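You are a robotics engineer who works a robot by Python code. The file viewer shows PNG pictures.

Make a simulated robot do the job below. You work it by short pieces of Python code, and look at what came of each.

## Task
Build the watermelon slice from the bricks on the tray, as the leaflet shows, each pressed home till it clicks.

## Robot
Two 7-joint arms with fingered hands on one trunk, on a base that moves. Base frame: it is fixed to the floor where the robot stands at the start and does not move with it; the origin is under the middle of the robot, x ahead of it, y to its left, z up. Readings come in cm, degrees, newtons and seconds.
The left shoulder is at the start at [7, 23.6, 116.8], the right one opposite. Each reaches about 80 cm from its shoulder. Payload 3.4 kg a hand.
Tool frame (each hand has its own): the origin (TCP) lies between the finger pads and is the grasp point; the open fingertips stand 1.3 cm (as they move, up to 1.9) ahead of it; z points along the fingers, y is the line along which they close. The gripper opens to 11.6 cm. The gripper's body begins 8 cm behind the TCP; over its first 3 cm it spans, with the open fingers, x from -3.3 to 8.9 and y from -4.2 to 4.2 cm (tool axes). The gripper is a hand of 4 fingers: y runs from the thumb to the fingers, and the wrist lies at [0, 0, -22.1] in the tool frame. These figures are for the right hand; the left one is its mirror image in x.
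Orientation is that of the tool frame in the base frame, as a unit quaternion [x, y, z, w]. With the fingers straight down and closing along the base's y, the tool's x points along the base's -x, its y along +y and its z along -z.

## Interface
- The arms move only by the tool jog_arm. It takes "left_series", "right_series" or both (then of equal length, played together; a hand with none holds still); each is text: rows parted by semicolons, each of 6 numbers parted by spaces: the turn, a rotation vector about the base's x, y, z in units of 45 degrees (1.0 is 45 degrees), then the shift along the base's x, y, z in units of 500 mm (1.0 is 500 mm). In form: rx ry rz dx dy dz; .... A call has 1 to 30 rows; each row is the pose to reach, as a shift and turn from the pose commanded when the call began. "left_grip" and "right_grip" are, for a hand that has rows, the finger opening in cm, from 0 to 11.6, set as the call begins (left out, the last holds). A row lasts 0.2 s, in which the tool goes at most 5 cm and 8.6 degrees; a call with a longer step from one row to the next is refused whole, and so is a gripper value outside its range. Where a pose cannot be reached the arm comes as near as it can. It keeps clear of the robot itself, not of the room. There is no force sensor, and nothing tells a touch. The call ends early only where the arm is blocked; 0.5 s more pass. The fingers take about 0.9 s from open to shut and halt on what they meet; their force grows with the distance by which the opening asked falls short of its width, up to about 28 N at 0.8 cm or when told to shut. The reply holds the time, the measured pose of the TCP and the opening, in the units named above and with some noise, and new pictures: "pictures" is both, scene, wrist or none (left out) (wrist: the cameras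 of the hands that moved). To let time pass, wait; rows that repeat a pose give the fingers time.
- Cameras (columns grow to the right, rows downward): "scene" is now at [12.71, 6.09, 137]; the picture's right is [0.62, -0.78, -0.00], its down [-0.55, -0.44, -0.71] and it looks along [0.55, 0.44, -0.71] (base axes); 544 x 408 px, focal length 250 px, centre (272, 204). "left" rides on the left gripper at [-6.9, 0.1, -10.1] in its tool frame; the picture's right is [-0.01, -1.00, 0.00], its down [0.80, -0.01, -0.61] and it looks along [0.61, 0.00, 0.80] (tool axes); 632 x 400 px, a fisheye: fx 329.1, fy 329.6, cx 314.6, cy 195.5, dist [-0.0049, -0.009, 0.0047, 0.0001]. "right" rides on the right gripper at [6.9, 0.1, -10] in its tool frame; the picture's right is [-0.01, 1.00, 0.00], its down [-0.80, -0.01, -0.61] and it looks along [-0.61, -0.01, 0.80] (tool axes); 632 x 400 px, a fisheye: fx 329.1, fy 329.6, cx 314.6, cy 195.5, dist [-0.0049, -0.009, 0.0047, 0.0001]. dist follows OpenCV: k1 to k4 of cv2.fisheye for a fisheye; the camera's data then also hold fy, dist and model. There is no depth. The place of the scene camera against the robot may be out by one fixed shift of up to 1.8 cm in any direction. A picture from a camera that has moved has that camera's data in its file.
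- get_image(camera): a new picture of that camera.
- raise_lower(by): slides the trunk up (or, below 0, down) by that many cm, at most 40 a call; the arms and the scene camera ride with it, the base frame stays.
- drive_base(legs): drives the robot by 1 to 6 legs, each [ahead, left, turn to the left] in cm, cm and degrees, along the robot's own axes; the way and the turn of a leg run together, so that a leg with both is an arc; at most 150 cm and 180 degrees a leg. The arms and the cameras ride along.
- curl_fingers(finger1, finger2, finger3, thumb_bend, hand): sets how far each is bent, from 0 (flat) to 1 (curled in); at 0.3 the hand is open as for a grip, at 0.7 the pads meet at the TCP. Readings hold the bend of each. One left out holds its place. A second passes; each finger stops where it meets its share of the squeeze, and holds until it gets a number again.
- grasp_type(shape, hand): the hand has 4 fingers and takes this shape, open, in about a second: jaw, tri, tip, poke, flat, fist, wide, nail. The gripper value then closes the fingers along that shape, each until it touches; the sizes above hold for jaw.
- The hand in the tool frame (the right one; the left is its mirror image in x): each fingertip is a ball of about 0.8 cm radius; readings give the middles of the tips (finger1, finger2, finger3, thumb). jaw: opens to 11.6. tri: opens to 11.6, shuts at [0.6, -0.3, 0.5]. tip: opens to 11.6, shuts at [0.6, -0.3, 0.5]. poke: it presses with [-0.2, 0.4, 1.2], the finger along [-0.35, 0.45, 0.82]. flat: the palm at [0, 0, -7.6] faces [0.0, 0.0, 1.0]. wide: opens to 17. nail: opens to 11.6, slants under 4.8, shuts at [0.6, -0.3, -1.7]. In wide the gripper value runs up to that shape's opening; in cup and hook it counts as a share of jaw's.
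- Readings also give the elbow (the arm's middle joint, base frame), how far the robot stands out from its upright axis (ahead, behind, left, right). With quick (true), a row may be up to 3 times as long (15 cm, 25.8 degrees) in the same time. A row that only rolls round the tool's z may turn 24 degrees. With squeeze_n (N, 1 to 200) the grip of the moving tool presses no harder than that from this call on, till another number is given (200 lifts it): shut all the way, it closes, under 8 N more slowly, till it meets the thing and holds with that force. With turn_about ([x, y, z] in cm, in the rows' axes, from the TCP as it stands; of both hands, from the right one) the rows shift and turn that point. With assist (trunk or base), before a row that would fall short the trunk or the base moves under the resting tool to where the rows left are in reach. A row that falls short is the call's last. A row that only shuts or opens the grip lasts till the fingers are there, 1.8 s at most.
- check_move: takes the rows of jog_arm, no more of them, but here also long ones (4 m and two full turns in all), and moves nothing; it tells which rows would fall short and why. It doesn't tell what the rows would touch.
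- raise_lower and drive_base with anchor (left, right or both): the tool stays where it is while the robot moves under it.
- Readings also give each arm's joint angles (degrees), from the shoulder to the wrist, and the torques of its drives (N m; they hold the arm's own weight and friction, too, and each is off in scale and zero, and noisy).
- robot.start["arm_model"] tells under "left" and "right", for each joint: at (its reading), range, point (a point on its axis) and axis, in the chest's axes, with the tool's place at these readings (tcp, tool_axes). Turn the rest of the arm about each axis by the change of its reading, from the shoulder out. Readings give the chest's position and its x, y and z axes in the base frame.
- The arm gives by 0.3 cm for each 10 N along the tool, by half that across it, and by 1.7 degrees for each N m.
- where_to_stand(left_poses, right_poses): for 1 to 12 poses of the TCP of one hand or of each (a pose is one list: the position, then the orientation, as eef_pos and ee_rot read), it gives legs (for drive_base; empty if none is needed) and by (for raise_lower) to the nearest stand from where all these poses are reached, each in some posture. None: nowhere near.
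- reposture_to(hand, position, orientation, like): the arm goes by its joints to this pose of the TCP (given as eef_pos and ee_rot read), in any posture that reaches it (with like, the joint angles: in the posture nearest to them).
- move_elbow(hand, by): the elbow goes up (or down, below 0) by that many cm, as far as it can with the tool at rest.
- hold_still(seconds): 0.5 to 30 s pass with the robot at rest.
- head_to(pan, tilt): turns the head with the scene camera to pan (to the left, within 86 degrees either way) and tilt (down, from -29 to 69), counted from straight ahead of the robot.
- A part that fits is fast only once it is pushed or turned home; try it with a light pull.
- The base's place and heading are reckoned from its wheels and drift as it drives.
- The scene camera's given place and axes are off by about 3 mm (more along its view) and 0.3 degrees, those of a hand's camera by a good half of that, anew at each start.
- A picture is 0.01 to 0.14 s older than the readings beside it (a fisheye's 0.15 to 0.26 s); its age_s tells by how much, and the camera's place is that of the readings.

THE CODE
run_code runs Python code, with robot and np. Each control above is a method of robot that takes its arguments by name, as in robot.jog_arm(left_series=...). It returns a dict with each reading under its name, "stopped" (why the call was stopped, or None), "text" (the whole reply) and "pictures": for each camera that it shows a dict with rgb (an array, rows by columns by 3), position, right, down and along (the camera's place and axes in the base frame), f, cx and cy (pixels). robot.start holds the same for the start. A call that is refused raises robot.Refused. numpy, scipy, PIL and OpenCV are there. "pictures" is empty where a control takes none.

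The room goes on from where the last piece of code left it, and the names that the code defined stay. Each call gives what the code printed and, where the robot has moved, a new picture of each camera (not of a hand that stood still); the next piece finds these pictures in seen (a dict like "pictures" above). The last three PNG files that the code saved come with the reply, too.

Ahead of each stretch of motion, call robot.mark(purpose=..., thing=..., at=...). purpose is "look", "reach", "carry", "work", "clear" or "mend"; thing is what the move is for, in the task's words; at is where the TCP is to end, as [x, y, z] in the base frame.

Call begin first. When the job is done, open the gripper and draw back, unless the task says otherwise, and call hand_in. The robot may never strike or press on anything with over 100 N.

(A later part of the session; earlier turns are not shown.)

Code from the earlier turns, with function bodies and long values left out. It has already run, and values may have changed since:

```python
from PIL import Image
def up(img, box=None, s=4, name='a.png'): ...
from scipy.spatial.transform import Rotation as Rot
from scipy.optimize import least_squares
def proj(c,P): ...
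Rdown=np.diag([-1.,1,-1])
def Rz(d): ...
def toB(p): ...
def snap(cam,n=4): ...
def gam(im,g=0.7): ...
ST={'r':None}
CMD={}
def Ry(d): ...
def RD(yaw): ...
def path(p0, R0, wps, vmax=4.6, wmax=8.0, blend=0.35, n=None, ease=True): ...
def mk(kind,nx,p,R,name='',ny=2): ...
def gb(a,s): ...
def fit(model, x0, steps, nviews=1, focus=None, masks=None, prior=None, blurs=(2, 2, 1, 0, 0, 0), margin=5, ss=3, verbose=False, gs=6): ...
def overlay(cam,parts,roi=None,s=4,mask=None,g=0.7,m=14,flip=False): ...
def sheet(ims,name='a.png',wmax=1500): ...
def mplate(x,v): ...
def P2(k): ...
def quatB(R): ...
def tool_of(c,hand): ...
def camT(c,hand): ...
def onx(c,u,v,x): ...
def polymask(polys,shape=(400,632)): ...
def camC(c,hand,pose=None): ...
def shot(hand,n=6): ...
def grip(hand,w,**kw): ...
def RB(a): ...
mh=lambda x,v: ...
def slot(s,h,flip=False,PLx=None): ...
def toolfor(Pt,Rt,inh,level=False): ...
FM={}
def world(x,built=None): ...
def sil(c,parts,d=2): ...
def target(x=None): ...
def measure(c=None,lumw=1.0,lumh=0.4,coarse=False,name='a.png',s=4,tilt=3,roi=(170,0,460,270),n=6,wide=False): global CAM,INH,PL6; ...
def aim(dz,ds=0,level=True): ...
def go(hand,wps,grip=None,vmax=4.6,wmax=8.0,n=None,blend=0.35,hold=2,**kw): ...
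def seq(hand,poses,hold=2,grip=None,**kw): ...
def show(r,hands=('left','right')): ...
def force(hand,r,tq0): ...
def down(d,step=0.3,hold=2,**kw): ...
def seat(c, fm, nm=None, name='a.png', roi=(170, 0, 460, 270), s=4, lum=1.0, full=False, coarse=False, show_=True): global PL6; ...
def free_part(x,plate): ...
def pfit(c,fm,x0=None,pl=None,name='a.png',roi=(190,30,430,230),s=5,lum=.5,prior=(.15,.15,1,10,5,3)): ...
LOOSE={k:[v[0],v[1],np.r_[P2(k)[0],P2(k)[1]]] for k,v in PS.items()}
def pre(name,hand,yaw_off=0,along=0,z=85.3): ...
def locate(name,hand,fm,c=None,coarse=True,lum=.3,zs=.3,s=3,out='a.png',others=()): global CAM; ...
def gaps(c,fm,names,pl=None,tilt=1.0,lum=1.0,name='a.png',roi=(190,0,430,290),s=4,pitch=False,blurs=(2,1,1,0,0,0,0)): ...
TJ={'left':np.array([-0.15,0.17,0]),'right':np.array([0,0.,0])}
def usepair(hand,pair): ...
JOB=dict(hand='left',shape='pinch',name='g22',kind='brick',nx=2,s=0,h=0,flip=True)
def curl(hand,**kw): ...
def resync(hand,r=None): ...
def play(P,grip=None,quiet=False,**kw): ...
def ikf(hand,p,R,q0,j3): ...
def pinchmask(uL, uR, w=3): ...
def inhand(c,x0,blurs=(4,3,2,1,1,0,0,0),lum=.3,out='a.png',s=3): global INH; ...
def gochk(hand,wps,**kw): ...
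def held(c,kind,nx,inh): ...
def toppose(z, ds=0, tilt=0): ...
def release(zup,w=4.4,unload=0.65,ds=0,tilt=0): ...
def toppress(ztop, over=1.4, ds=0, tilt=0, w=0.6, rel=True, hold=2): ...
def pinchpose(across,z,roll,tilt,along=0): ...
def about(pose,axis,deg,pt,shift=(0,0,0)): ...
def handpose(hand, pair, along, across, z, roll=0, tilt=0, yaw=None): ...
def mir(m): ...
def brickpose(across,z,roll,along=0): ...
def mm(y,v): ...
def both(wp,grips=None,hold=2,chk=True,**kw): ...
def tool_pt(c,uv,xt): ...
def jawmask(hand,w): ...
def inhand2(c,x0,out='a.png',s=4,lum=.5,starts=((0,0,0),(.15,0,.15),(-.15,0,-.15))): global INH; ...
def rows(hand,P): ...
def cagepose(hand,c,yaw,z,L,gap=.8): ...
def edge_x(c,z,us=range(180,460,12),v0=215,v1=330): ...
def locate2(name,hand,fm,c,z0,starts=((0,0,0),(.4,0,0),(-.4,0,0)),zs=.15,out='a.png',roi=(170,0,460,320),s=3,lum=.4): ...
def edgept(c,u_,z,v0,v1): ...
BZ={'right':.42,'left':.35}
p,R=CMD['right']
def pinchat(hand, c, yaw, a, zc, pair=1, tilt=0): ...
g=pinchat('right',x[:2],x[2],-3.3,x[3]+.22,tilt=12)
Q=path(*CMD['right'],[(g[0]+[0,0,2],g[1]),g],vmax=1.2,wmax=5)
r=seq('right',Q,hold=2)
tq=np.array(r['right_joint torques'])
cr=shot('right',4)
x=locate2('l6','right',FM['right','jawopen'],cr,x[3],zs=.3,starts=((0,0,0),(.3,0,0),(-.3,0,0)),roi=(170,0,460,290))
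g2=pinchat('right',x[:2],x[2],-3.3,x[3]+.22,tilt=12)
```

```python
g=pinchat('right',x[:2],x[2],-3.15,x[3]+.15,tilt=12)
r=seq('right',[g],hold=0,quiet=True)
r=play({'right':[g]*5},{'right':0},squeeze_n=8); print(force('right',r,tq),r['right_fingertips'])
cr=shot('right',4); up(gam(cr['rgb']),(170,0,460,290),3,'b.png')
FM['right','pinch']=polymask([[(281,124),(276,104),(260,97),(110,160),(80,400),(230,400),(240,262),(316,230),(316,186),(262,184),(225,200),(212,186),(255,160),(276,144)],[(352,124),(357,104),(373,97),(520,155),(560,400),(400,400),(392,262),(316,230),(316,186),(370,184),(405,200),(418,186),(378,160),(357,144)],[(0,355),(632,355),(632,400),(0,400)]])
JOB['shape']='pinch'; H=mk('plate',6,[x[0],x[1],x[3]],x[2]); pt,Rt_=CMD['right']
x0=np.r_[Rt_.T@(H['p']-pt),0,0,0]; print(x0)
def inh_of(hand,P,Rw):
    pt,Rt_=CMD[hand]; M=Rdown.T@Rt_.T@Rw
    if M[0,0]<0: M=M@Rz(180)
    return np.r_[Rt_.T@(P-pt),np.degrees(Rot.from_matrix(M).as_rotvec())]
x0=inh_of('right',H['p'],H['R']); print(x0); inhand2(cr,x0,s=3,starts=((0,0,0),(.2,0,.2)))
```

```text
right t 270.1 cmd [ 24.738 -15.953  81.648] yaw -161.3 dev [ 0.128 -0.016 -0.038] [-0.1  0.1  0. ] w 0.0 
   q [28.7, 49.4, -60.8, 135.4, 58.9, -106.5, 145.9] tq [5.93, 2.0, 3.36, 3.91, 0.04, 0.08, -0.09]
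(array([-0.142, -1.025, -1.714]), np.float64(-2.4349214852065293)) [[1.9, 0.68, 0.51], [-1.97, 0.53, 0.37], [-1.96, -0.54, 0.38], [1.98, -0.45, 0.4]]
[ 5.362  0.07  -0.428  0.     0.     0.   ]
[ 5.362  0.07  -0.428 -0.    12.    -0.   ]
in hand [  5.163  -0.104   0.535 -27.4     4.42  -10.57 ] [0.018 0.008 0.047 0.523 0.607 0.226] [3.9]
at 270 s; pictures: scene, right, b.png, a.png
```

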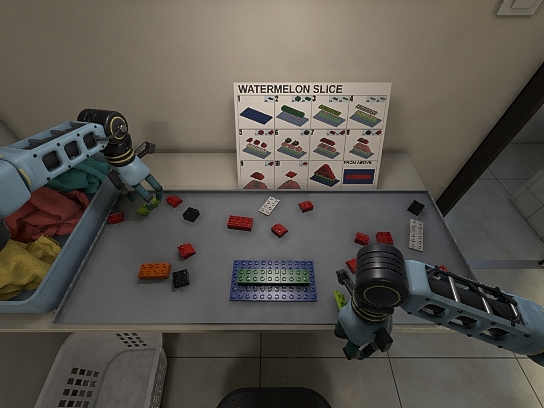

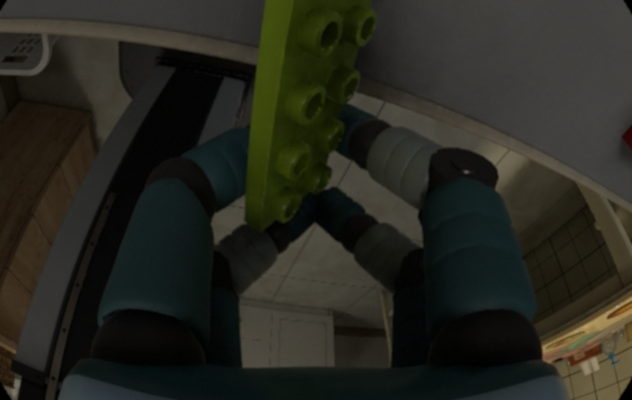

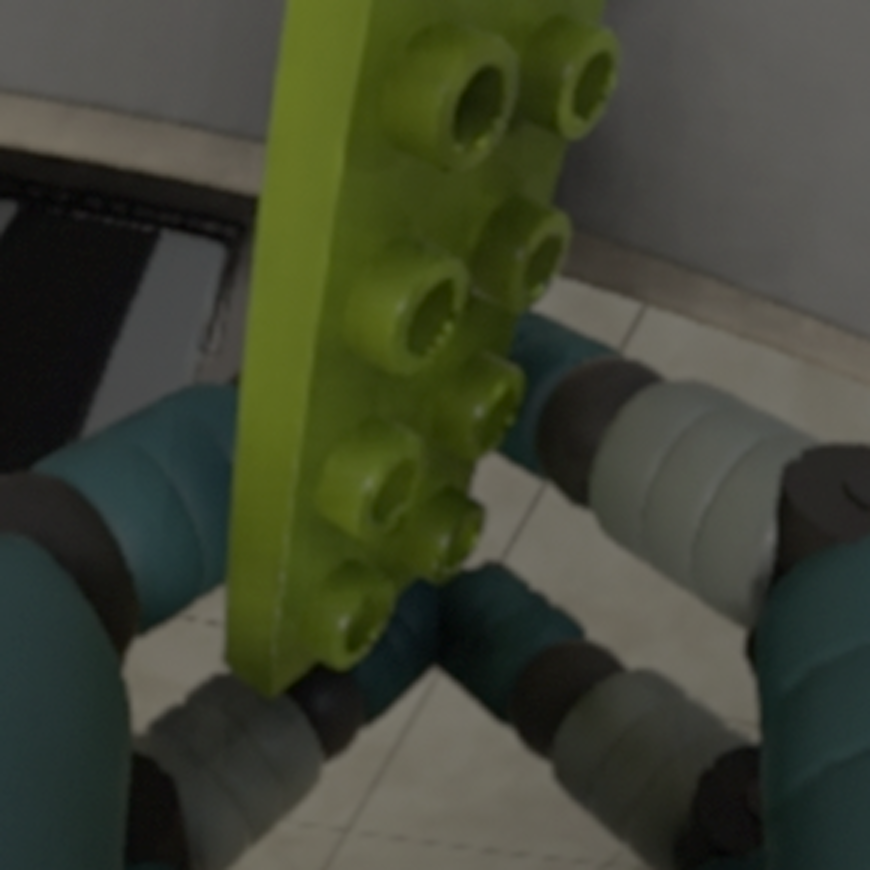

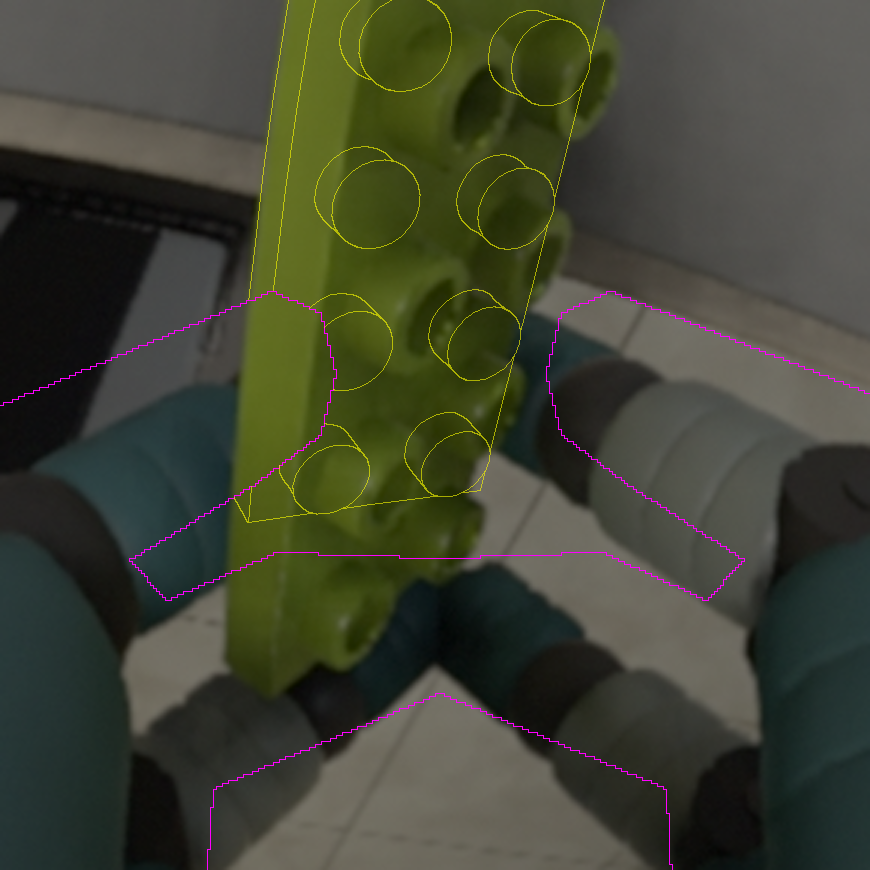

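```python
cr=shot('right',6); cs=snap('scene',6)
pts=np.array([[4.785,-1.585,0],[4.785,-1.585,.64],[4,-.8,1.09],[2.4,-.8,1.09],[.8,-.8,1.09],[-.8,-.8,1.09],[4,.8,1.09],[2.4,.8,1.09],[.8,.8,1.09],[-.8,.8,1.09]])
uv=np.array([[228,660],[275,695],[358,620],[392,490],[437,315],[478,100],[460,535],[497,402],[542,258],[592,80]])/3+[170,0]-.33
p,R=cr['tool']
def res(x):
    P=p+(R@(x[:3]+(pts@RB(x[3:6]).T)).T).T
    return (np.array([np.ravel(proj(cr,q))[:2] for q in P])-uv).ravel()
s=least_squares(res,[4,0,-1.5,-55,10,0]); print(s.x,np.sqrt(np.mean(s.fun**2)))
FM['right','none']=polymask([[(0,355),(632,355),(632,400),(0,400)]]); JOB['shape']='none'
f=fit(lambda x,v:(cr,[held(cr,'plate',6,x)]),s.x,[.03,.03,.05,.7,.7,.5],masks=[FM['right','none']],blurs=(1,1,0,0),prior=[.3,.3,.3,5,5,5],lum=.3); INH=f['x']; print(INH,f['rms'])
H=held(cr,'plate',6,INH); print(H['p']); print(H['R'])
for c_ in [(4.785,-1.585,0),(4.785,1.585,0),(4.785,1.585,.64),(-4.785,-1.585,0),(-4.785,1.585,0),(-4.785,1.585,.64),(-4,1.255,1.09),(0,0,.45)]: print(c_,H['p']+H['R']@c_, 'tool',INH[:3]+RB(INH[3:])@c_)
Image.fromarray(overlay(cr,[H],roi=(170,0,460,290),s=3)).save('a.png')
Image.fromarray(overlay(cs,[H],roi=(310,270,410,370),s=9)).save('b.png')
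```

```text
[  5.34   -0.211  -2.378 -56.29   13.038  -6.252] 1.361404356413999
[  5.245  -0.178  -2.192 -55.163  11.348  -7.436] [3.1]
[ 29.974 -13.996  82.702]
[[-0.988 -0.002  0.157]
 [-0.125 -0.597 -0.792]
 [ 0.095 -0.802  0.59 ]]
(4.785, -1.585, 0) [ 25.251 -13.649  84.429] tool [ 0.618 -2.019 -2.974]
(4.785, 1.585, 0) [ 25.246 -15.543  81.886] tool [ 0.549 -0.226 -0.361]
(4.785, 1.585, 0.64) [ 25.347 -16.049  82.264] tool [ 0.406  0.287 -0.716]
(-4.785, -1.585, 0) [ 34.702 -12.45   83.517] tool [ 9.941 -0.13  -4.024]
(-4.785, 1.585, 0) [ 34.697 -14.344  80.975] tool [ 9.872  1.663 -1.41 ]
(-4.785, 1.585, 0.64) [ 34.797 -14.851  81.352] tool [ 9.729  2.175 -1.765]
(-4, 1.255, 1.09) [ 34.093 -15.108  81.957] tool [ 8.87   2.194 -2.201]
(0, 0, 0.45) [ 30.045 -14.353  82.967] tool [ 5.144  0.182 -2.442]
at 270 s; pictures: a.png, b.png
```

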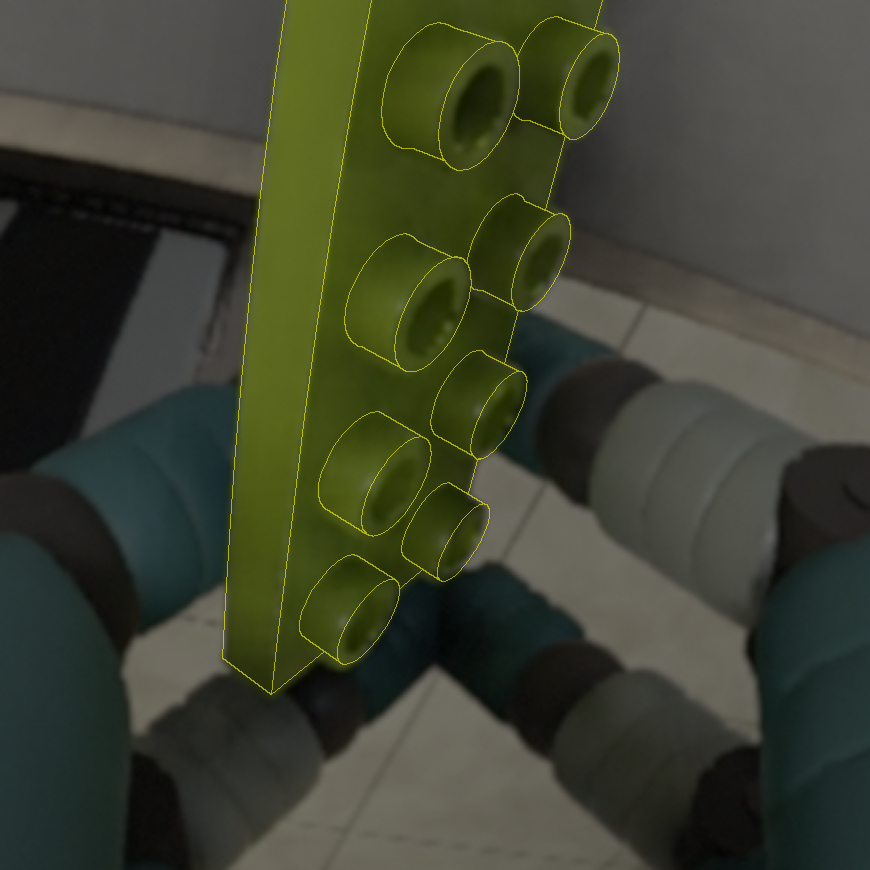

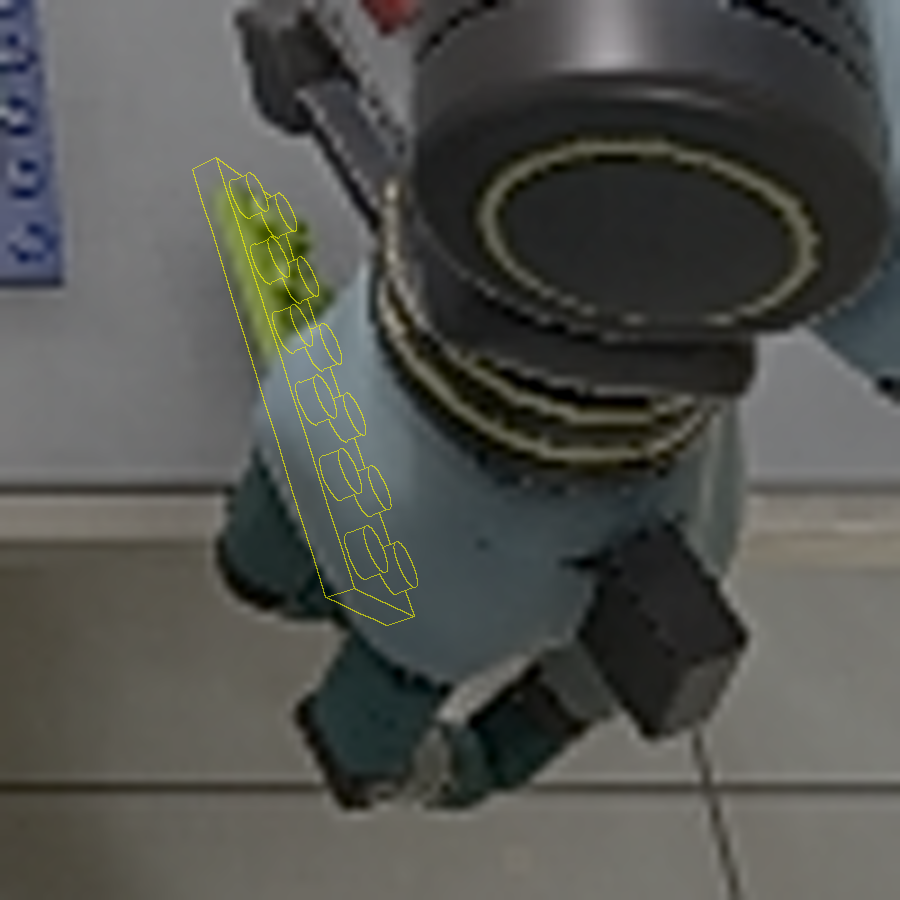

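```python
robot.mark(purpose='mend',thing='lime 2x6 plate',at=toB(CMD['right'][0]).tolist())
g=CMD['right']
for w in (.5,1.0,1.5):
    r=play({'right':[g]*2},{'right':w},quiet=True,squeeze_n=3)
r=play({'right':[g]}); print(r['right_fingertips'])
cr=shot('right',3); up(gam(cr['rgb']),(170,0,460,290),3,'a.png')
```

```text
right t 273.3 cmd [ 24.738 -15.953  81.648] yaw -161.3 dev [ 0.128 -0.016 -0.038] [-0.1  0.1  0. ] w 1.34 
   q [28.7, 49.4, -60.8, 135.4, 58.9, -106.5, 145.9] tq [5.58, 2.05, 3.68, 3.82, 0.16, 0.09, 0.03]
[[1.86, 1.56, 0.51], [-1.98, 1.38, 0.46], [-1.87, -1.59, 0.49], [1.89, -1.51, 0.45]]
at 274 s; pictures: scene, right, a.png
```

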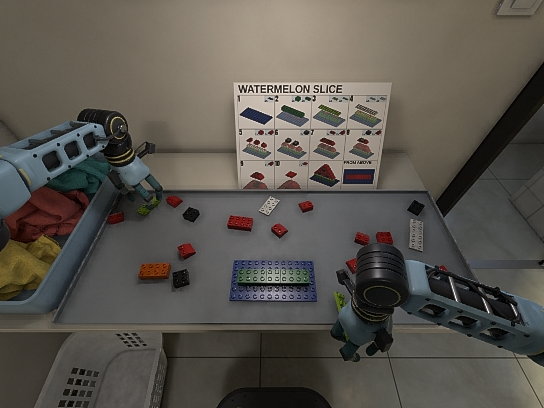

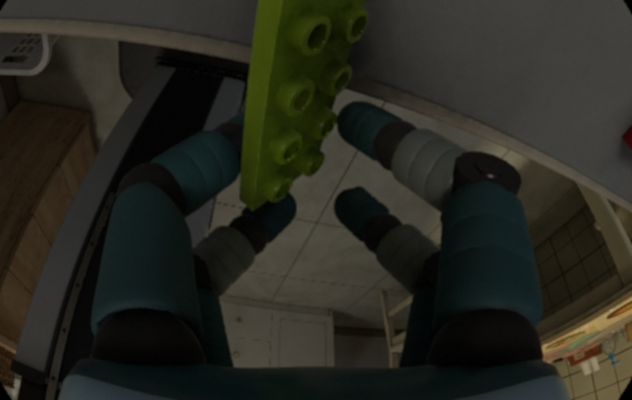

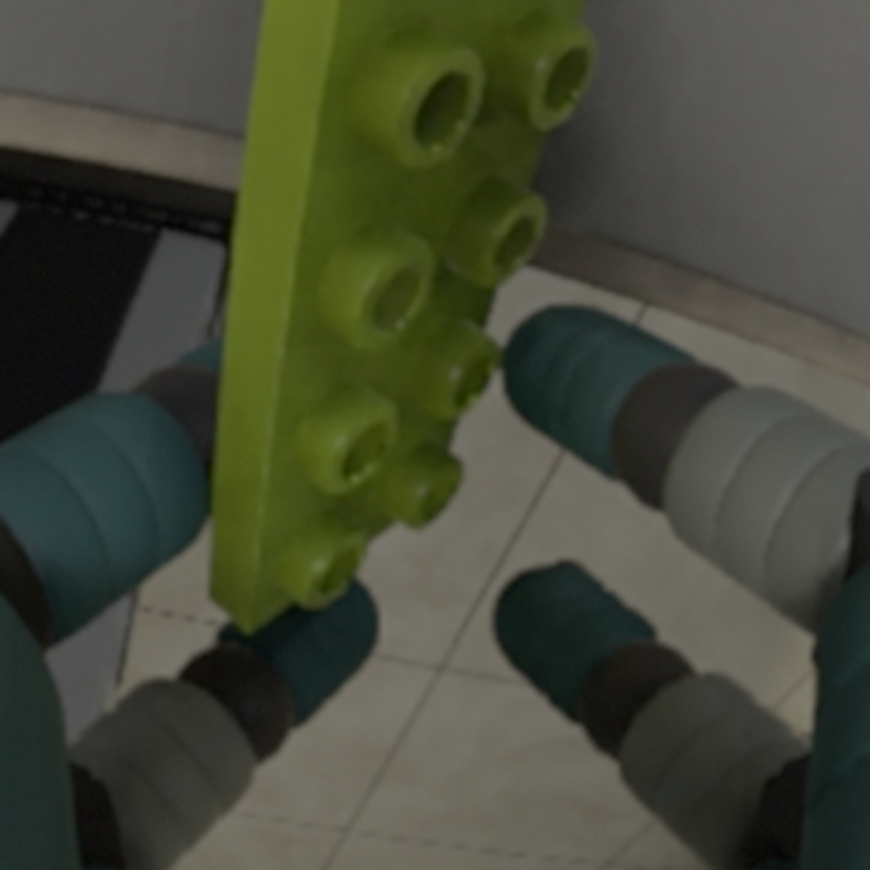

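```python
def refit(c,x0,out='a.png'):
    global INH
    f=fit(lambda x,v:(c,[held(c,'plate',6,x)]),x0,[.03,.03,.05,.7,.7,.5],masks=[FM['right',JOB['shape']]],blurs=(4,3,2,1,1,0,0),prior=[1,1,1,10,10,10],lum=.2); INH=f['x']; H=held(c,'plate',6,INH)
    print(INH,f['rms'],'CoM',H['p']+H['R'][:,2]*.45,'axis',H['R'][:,0],'up',H['R'][:,2]); Image.fromarray(overlay(c,[H],roi=(170,0,460,290),s=3)).save(out)
refit(cr,INH+[0,-.3,.35,6,-4,0])
for w in (2.0,2.6):
    r=play({'right':[g]*2},{'right':w},quiet=True)
r=play({'right':[g]}); print(r['right_fingertips'])
cr=shot('right',3); up(gam(cr['rgb']),(170,0,460,290),3,'b.png')
```

```text
[  5.286  -0.356  -1.69  -52.546  16.271  -6.463] [2.8] CoM [ 29.896 -14.199  82.481] axis [-0.994 -0.107  0.009] up [ 0.09  -0.778  0.622]
right t 275.9 cmd [ 24.738 -15.953  81.648] yaw -161.3 dev [ 0.128 -0.016 -0.038] [-0.1  0.1  0. ] w 2.39 
   q [28.7, 49.4, -60.8, 135.4, 58.9, -106.5, 145.9] tq [5.37, 2.14, 3.69, 3.52, 0.14, 0.13, 0.0]
[[1.9, 2.13, 0.53], [-1.9, 2.1, 0.48], [-1.93, -2.13, 0.49], [1.89, -2.16, 0.52]]
at 277 s; pictures: scene, right, a.png, b.png
```

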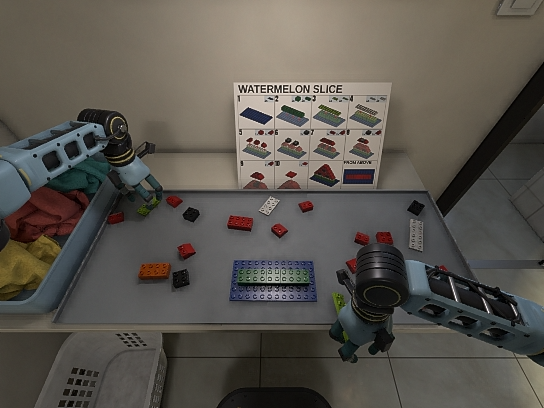

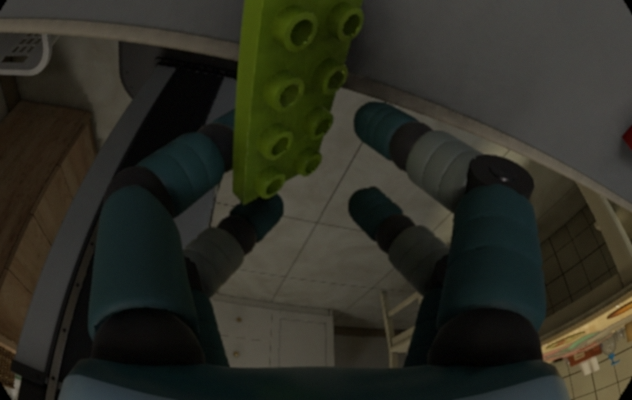

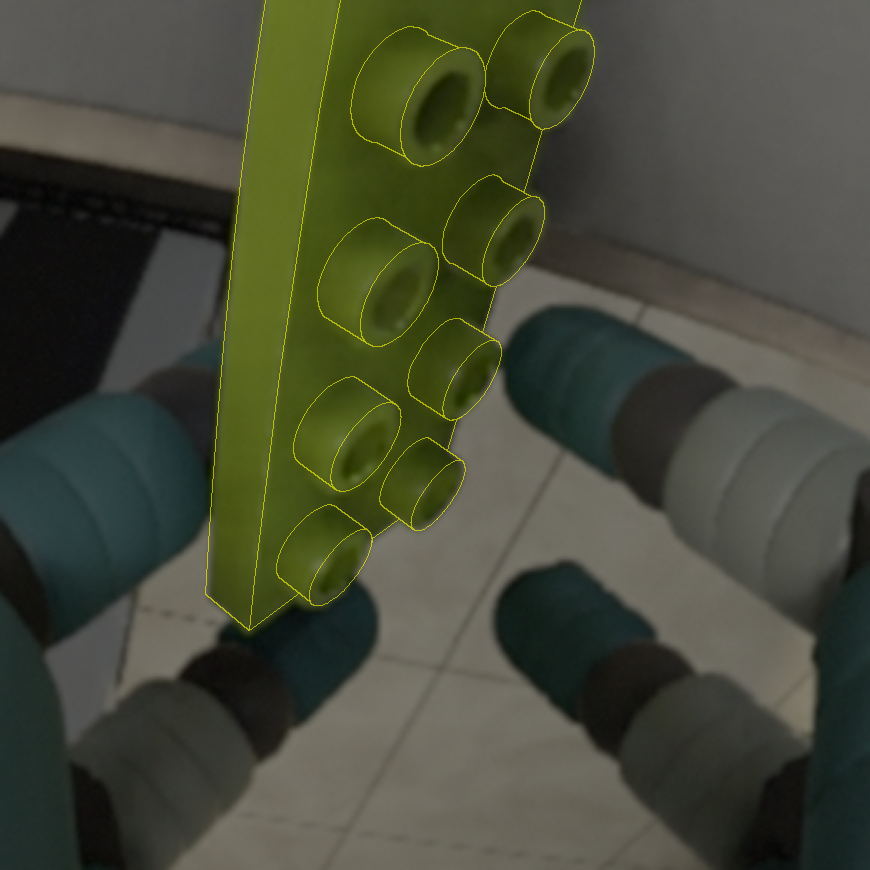

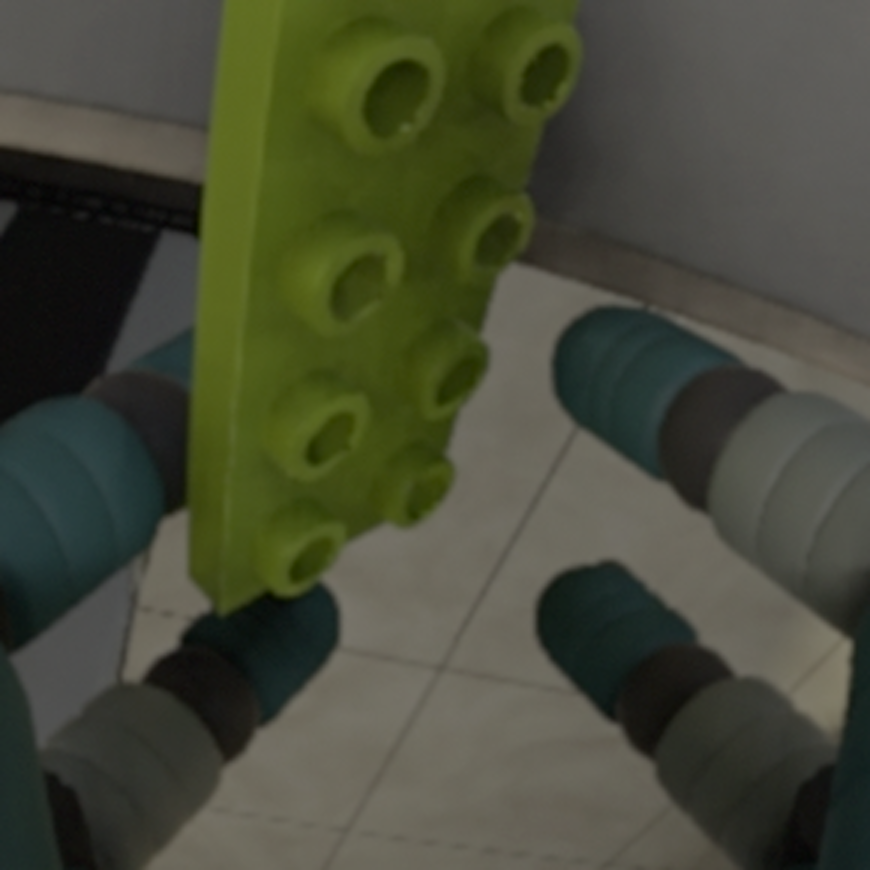

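```python
refit(cr,INH+[0,-.3,.15,10,0,0])
g1=pinchat('right',[29.9,-13.15],6,-3.15,80.952+.2,tilt=12)
robot.mark(purpose='mend',thing='lime 2x6 plate',at=toB(g1[0]).tolist())
P=path(*CMD['right'],[g1],n=8)
r=play({'right':P[:4]},{'right':3.5},quiet=True); r=play({'right':P[4:]+[g1]*2},{'right':4.4}); print(r['right_fingertips'])
cr=shot('right',4); up(gam(cr['rgb']),(170,0,460,290),3,'b.png')
```

```text
[  5.339  -0.498  -1.57  -44.73   15.484  -6.998] [2.6] CoM [ 29.875 -14.014  82.398] axis [-0.993 -0.116  0.009] up [ 0.086 -0.686  0.723]
right t 280.1 cmd [ 24.588 -13.638  81.698] yaw -174.0 dev [ 0.007  0.091 -0.048] [-0.   0.1  0.2] w 4.23 
   q [26.8, 45.2, -59.3, 134.4, 58.2, -106.9, 158.8] tq [5.22, 2.37, 3.51, 3.67, 0.16, 0.29, -0.06]
[[1.94, 2.96, 0.54], [-1.88, 3.0, 0.39], [-1.9, -2.99, 0.46], [1.91, -3.04, 0.53]]
at 280 s; pictures: scene, right, a.png, b.png
```

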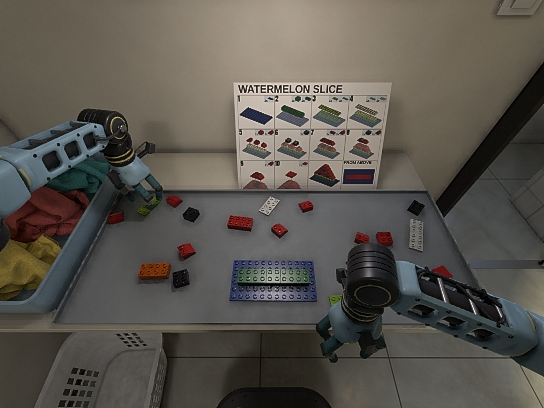

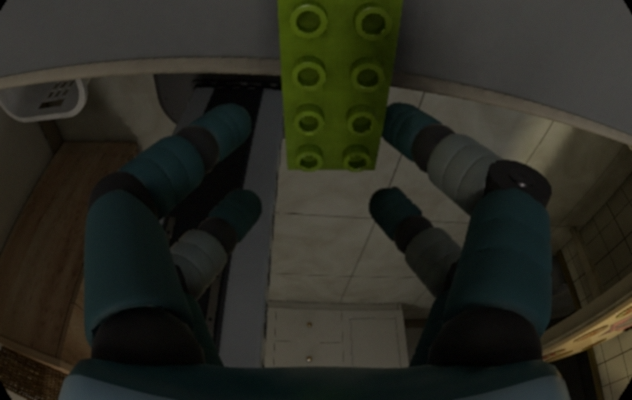

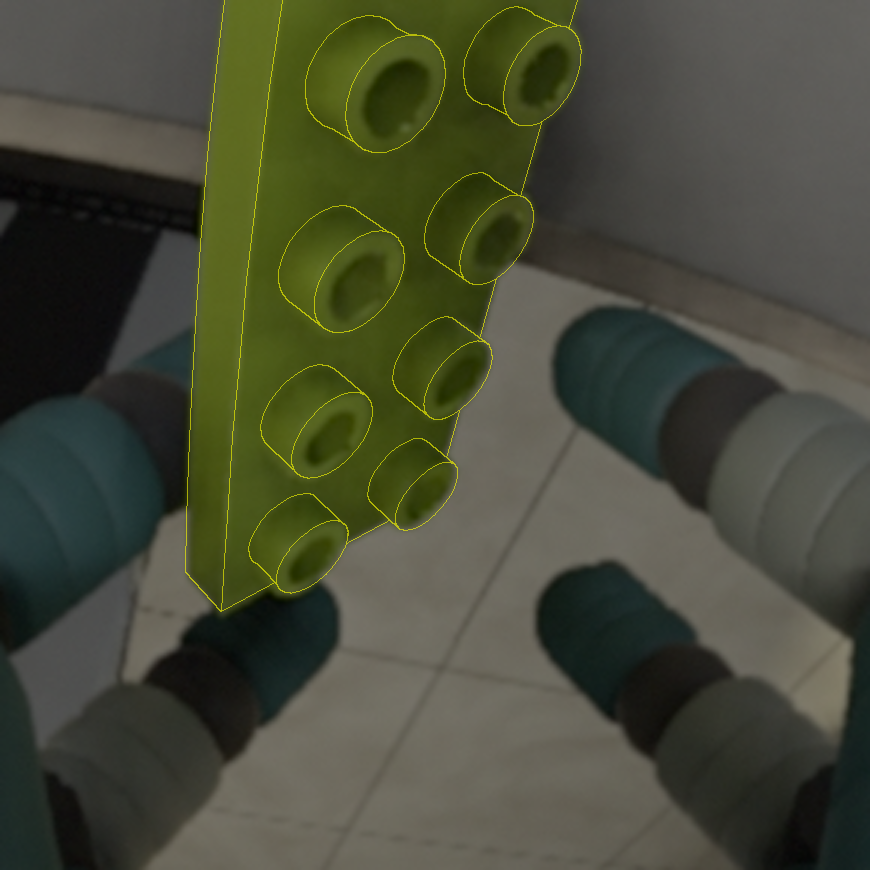

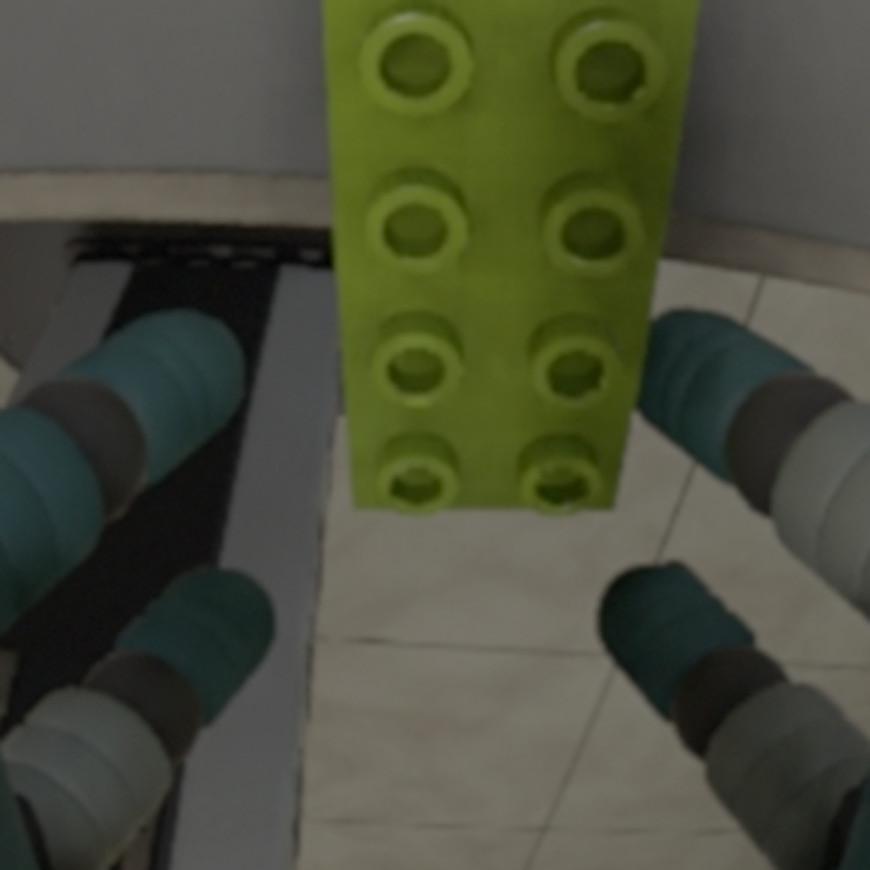

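```python
LOOSE['l6'][2]=np.array([29.7,-13.9,5.])
x=locate2('l6','right',FM['right','jawopen'],cr,80.95,zs=.3,starts=((0,0,0),(.3,0,0),(-.3,0,0)),roi=(170,0,460,290))
H=mk('plate',6,[x[0],x[1],x[3]],x[2]); i0=inh_of('right',H['p'],H['R']); print(i0)
for c_ in [(3.1,1.585,0),(3.1,1.585,.64),(3.1,-1.585,0),(3.1,-1.585,.64)]: print(c_,i0[:3]+RB(i0[3:])@c_)
print([edgept(cr,u_,x[3],v0,v0+14).round(2).tolist() for u_,v0 in ((200,50),(260,51),(420,68))])
# tip outlines
g_=cr['f32']; up(gam(cr['rgb'],.6),(200,90,440,240),5,'b.png')
```

```text
locate l6 [ 29.921 -13.806   4.956  81.082] moved [ 0.221  0.094 -0.044] [3.0]
[ 5.299  0.725 -0.497 -0.109 12.    -1.04 ]
(3.1, 1.585, 0) [2.239 2.253 0.154]
(3.1, 1.585, 0.64) [ 2.106  2.253 -0.472]
(3.1, -1.585, 0) [ 2.296 -0.917  0.142]
(3.1, -1.585, 0.64) [ 2.163 -0.917 -0.484]
[[28.99, -9.77, 81.08], [28.94, -11.63, 81.08], [28.94, -16.59, 81.08]]
at 280 s; pictures: a.png, b.png
```

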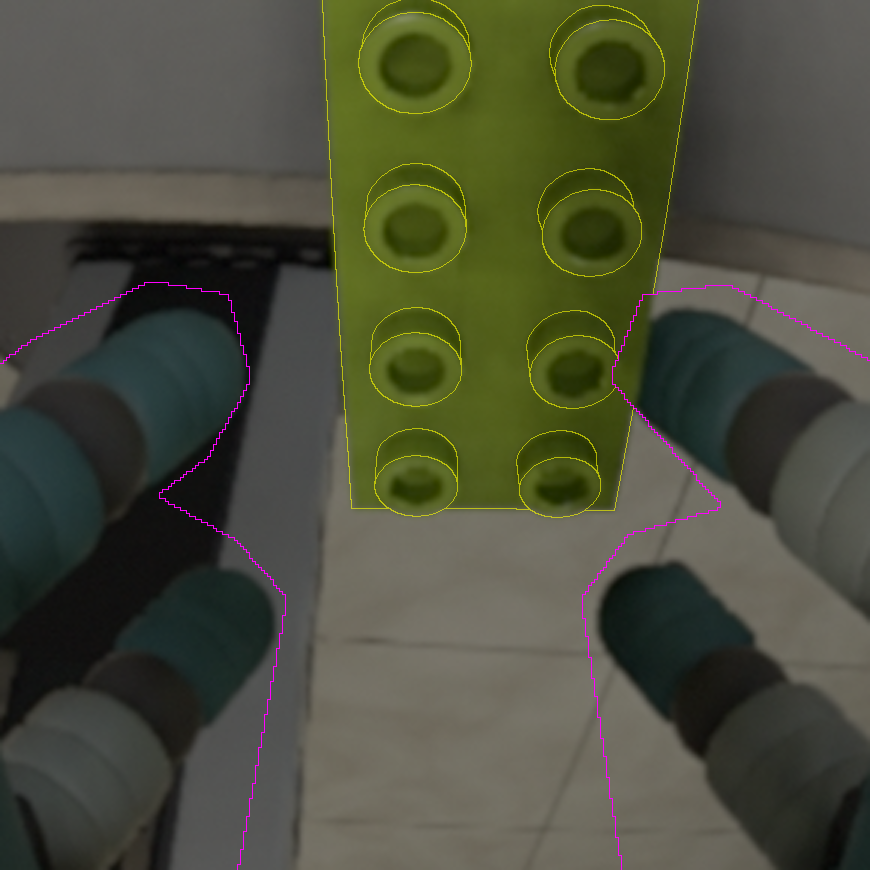

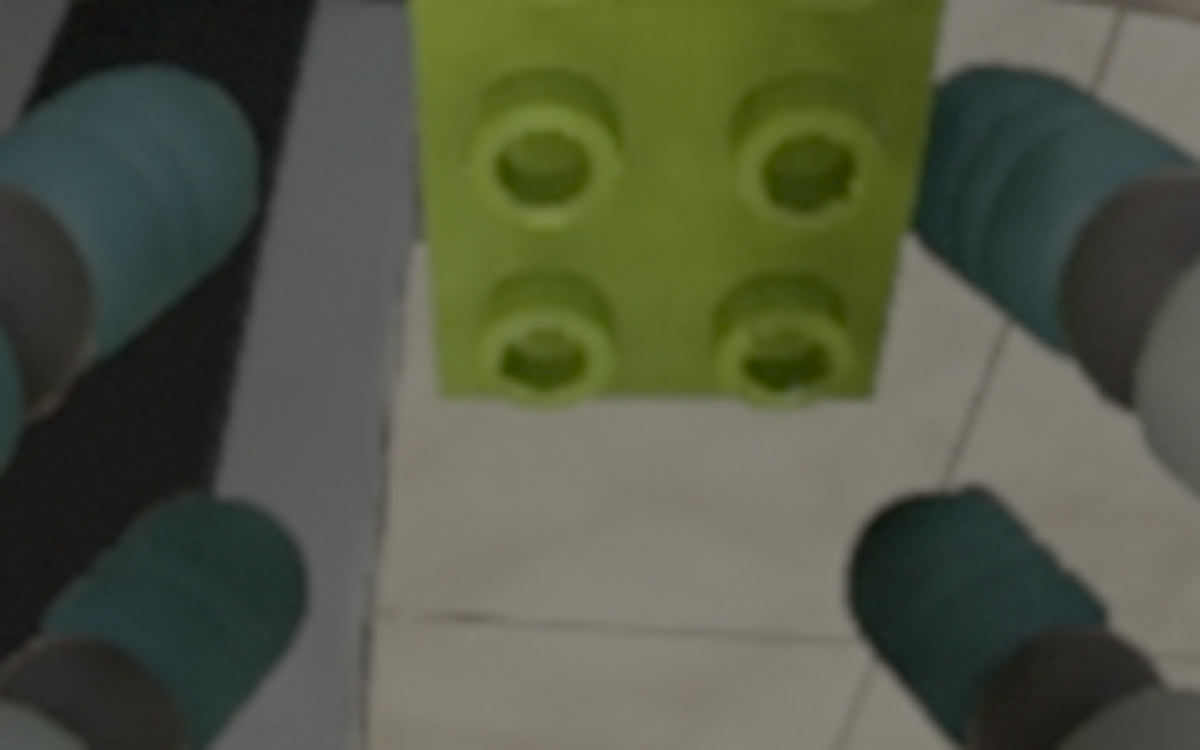

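```python
g=pinchat('right',x[:2],x[2],-2.9,x[3]+.45,tilt=12); p,R=CMD['right']
robot.mark(purpose='reach',thing='lime 2x6 plate',at=toB(g[0]).tolist())
m_=g[0].copy(); m_[2]=p[2]+.1
r=seq('right',[((p+m_)/2,g[1]),(m_,g[1]),g],hold=1); tq=np.array(r['right_joint torques'])
r=play({'right':[g]*6},{'right':2.5},squeeze_n=4); print(force('right',r,tq),r['right_fingertips'])
JOB['shape']='pinch'; cr=shot('right',4); H=mk('plate',6,[x[0],x[1],x[3]],x[2]); x0=inh_of('right',H['p'],H['R']); print(x0); inhand2(cr,x0,s=3,starts=((0,0,0),(.2,0,.2)))
```

```text
right t 281.1 cmd [ 24.85  -14.175  82.078] yaw -175.0 dev [ 0.092 -0.124 -0.178] [0.3 0.3 0.2] w 4.23 
   q [26.7, 46.5, -57.9, 134.7, 59.4, -106.8, 158.9] tq [6.04, 2.14, 3.46, 4.12, 0.18, 0.08, -0.01]
right t 282.9 cmd [ 24.85  -14.175  82.078] yaw -175.0 dev [ 0.079 -0.13  -0.158] [0.1 0.3 0.3] w 2.4 
   q [26.7, 46.4, -57.9, 134.7, 59.4, -106.8, 158.9] tq [6.17, 0.6, 3.48, 3.32, 0.1, 0.13, -0.09]
(array([-1.65 , -3.27 ,  3.115]), np.float64(-0.06157253685312486)) [[1.86, 2.01, 0.53], [-1.98, 1.9, 0.43], [-1.91, -2.03, 0.39], [1.93, -2.1, 0.49]]
[ 5.18   0.07  -0.083 -0.    12.    -0.   ]
in hand [ 6.258  0.013 -2.294  3.743 40.455  0.858] [0.012 0.006 0.028 0.493 0.217 0.222] [3.8]
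at 283 s; pictures: scene, right, a.png
```

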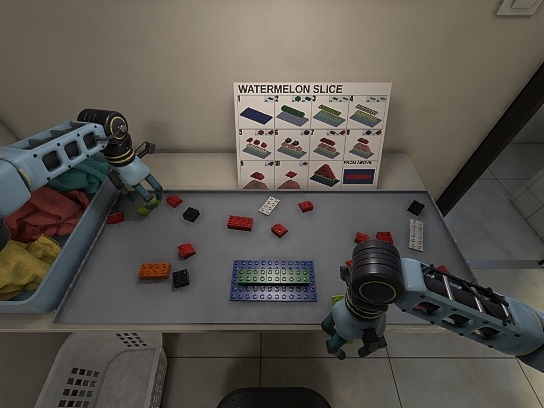

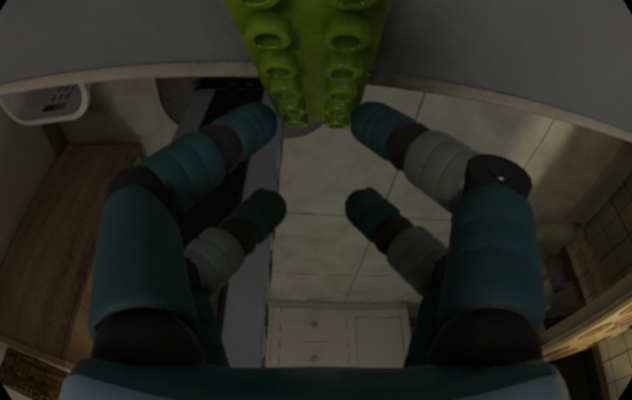

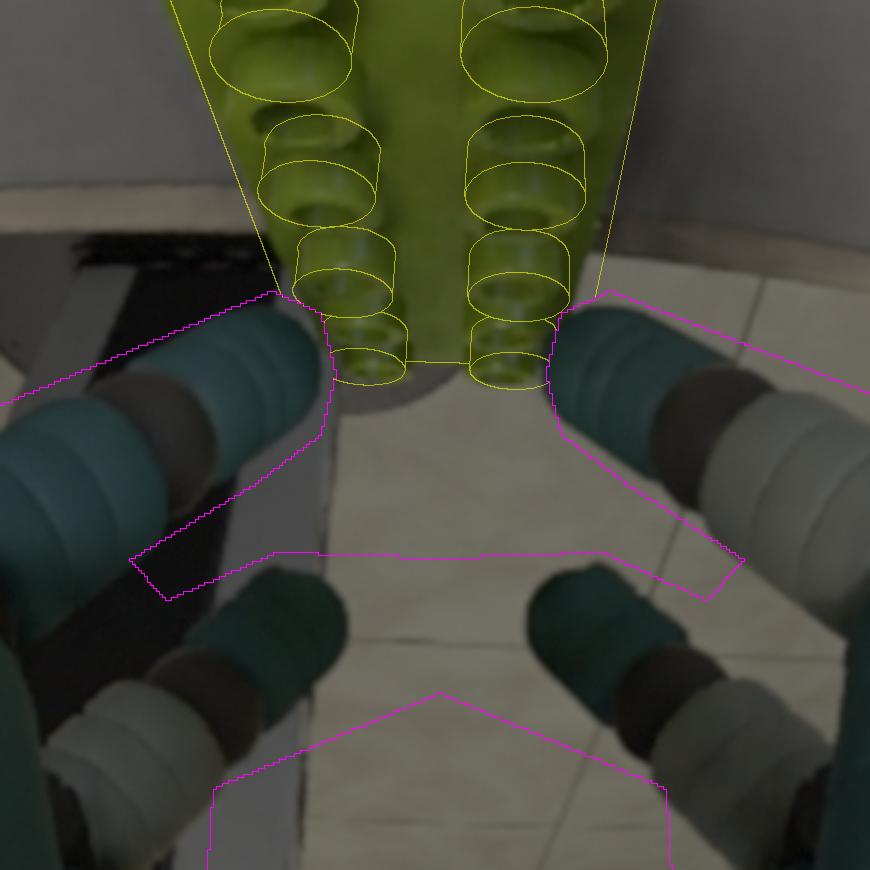

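```python
r1=robot.get_image(camera='scene'); r2=robot.get_image(camera='right')
print({k:v for k,v in r1['pictures']['scene'].items() if k!='rgb'}); print(r2['pictures']['right'].get('age_s'))
cs=snap('scene',6); cr=shot('right',4)
up(gam(cs['rgb']),(290,260,400,400),8,'a.png'); up(gam(cr['rgb']),(190,0,440,200),4,'b.png')
```

```text
{'position': array([ 29.6 ,  37.41, 136.17]), 'right': array([ 0.289, -0.957,  0.   ]), 'down': array([-0.734, -0.222, -0.642]), 'along': array([ 0.614,  0.185, -0.767]), 'f': 250.3, 'cx': 272.0, 'cy': 204.0, 'age_s': 0.039}
0.201
at 283 s; pictures: a.png, b.png
```

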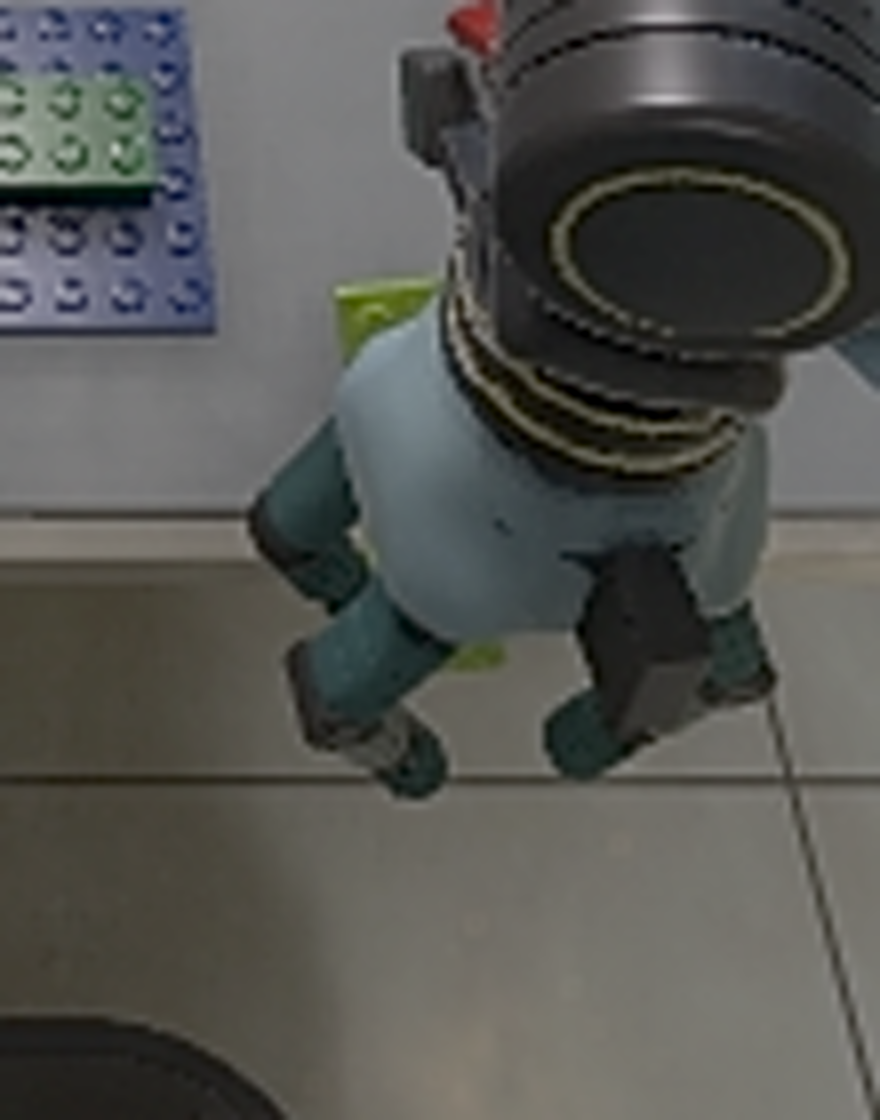

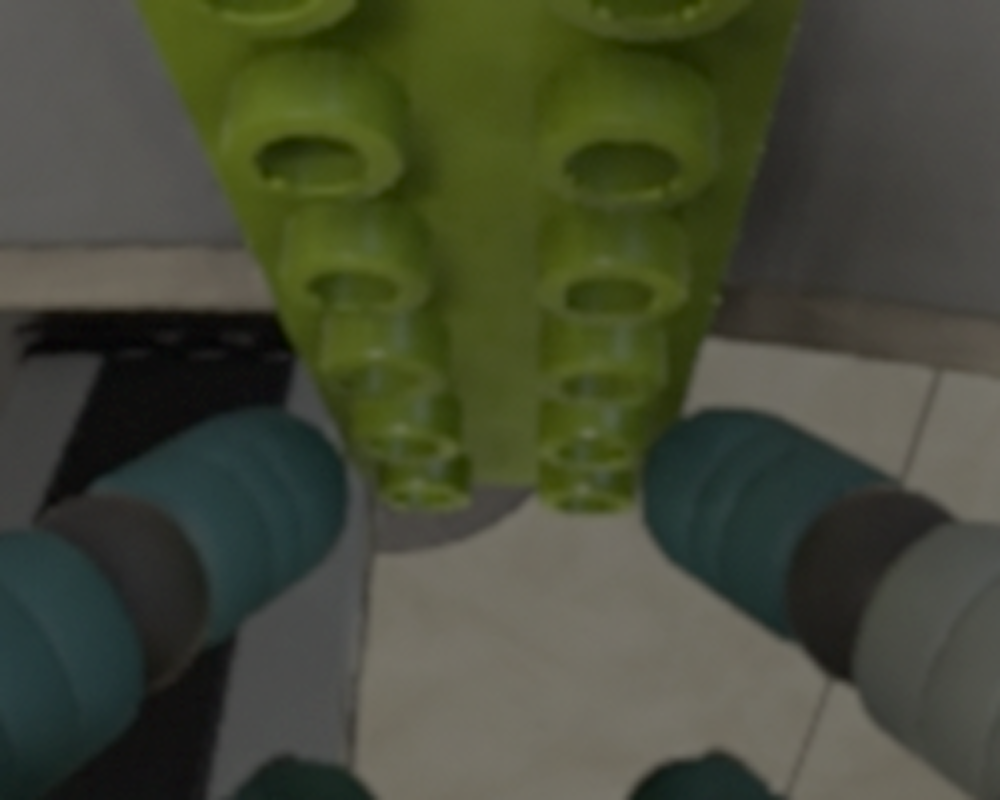

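```python
pts=np.array([[a,-.8,1.09] for a in (4,2.4,.8,-.8,-2.4)]+[[a,.8,1.09] for a in (4,2.4,.8,-.8,-2.4)])
uv=np.array([(420,492),(405,445),(375,381),(358,289),(311,162),(585,497),(596,452),(600,386),(610,295),(620,169)])/4+[190,0]-.37
p,R=cr['tool']
s=least_squares(res,[5,0,-1,0,45,0]); print(s.x,np.sqrt(np.mean(s.fun**2)))
f=fit(lambda x,v:(cr,[held(cr,'plate',6,x)]),s.x,[.03,.03,.05,.7,.7,.5],masks=[FM['right','pinch']],blurs=(1,1,0,0),prior=[.3,.3,.3,5,5,5],lum=.3); INH=f['x']; print(INH,f['rms'])
H=held(cr,'plate',6,INH); print(H['p'],'axis',H['R'][:,0],'up',H['R'][:,2],'CoM',H['p']+H['R'][:,2]*.45)
Image.fromarray(overlay(cr,[H],roi=(190,0,440,200),s=4)).save('a.png')
off=np.array([.35,-.05,.3])
H2=dict(H,p=H['p']-off); H0=mk('plate',6,np.array([x[0],x[1],x[3]])-off,x[2])
Image.fromarray(np.hstack([overlay(cs,[H2],roi=(315,280,375,360),s=10),overlay(cs,[H0],roi=(315,280,375,360),s=10)])).save('b.png')
```

```text
[ 4.9    0.047 -0.707  3.526 49.429  0.068] 0.6940396703307554
[ 4.922  0.047 -0.76   3.618 48.905 -0.121] [2.5]
[ 29.808 -13.793  81.798] axis [-0.795 -0.092 -0.6  ] up [-0.603  0.004  0.798] CoM [ 29.537 -13.791  82.157]
at 283 s; pictures: a.png, b.png
```

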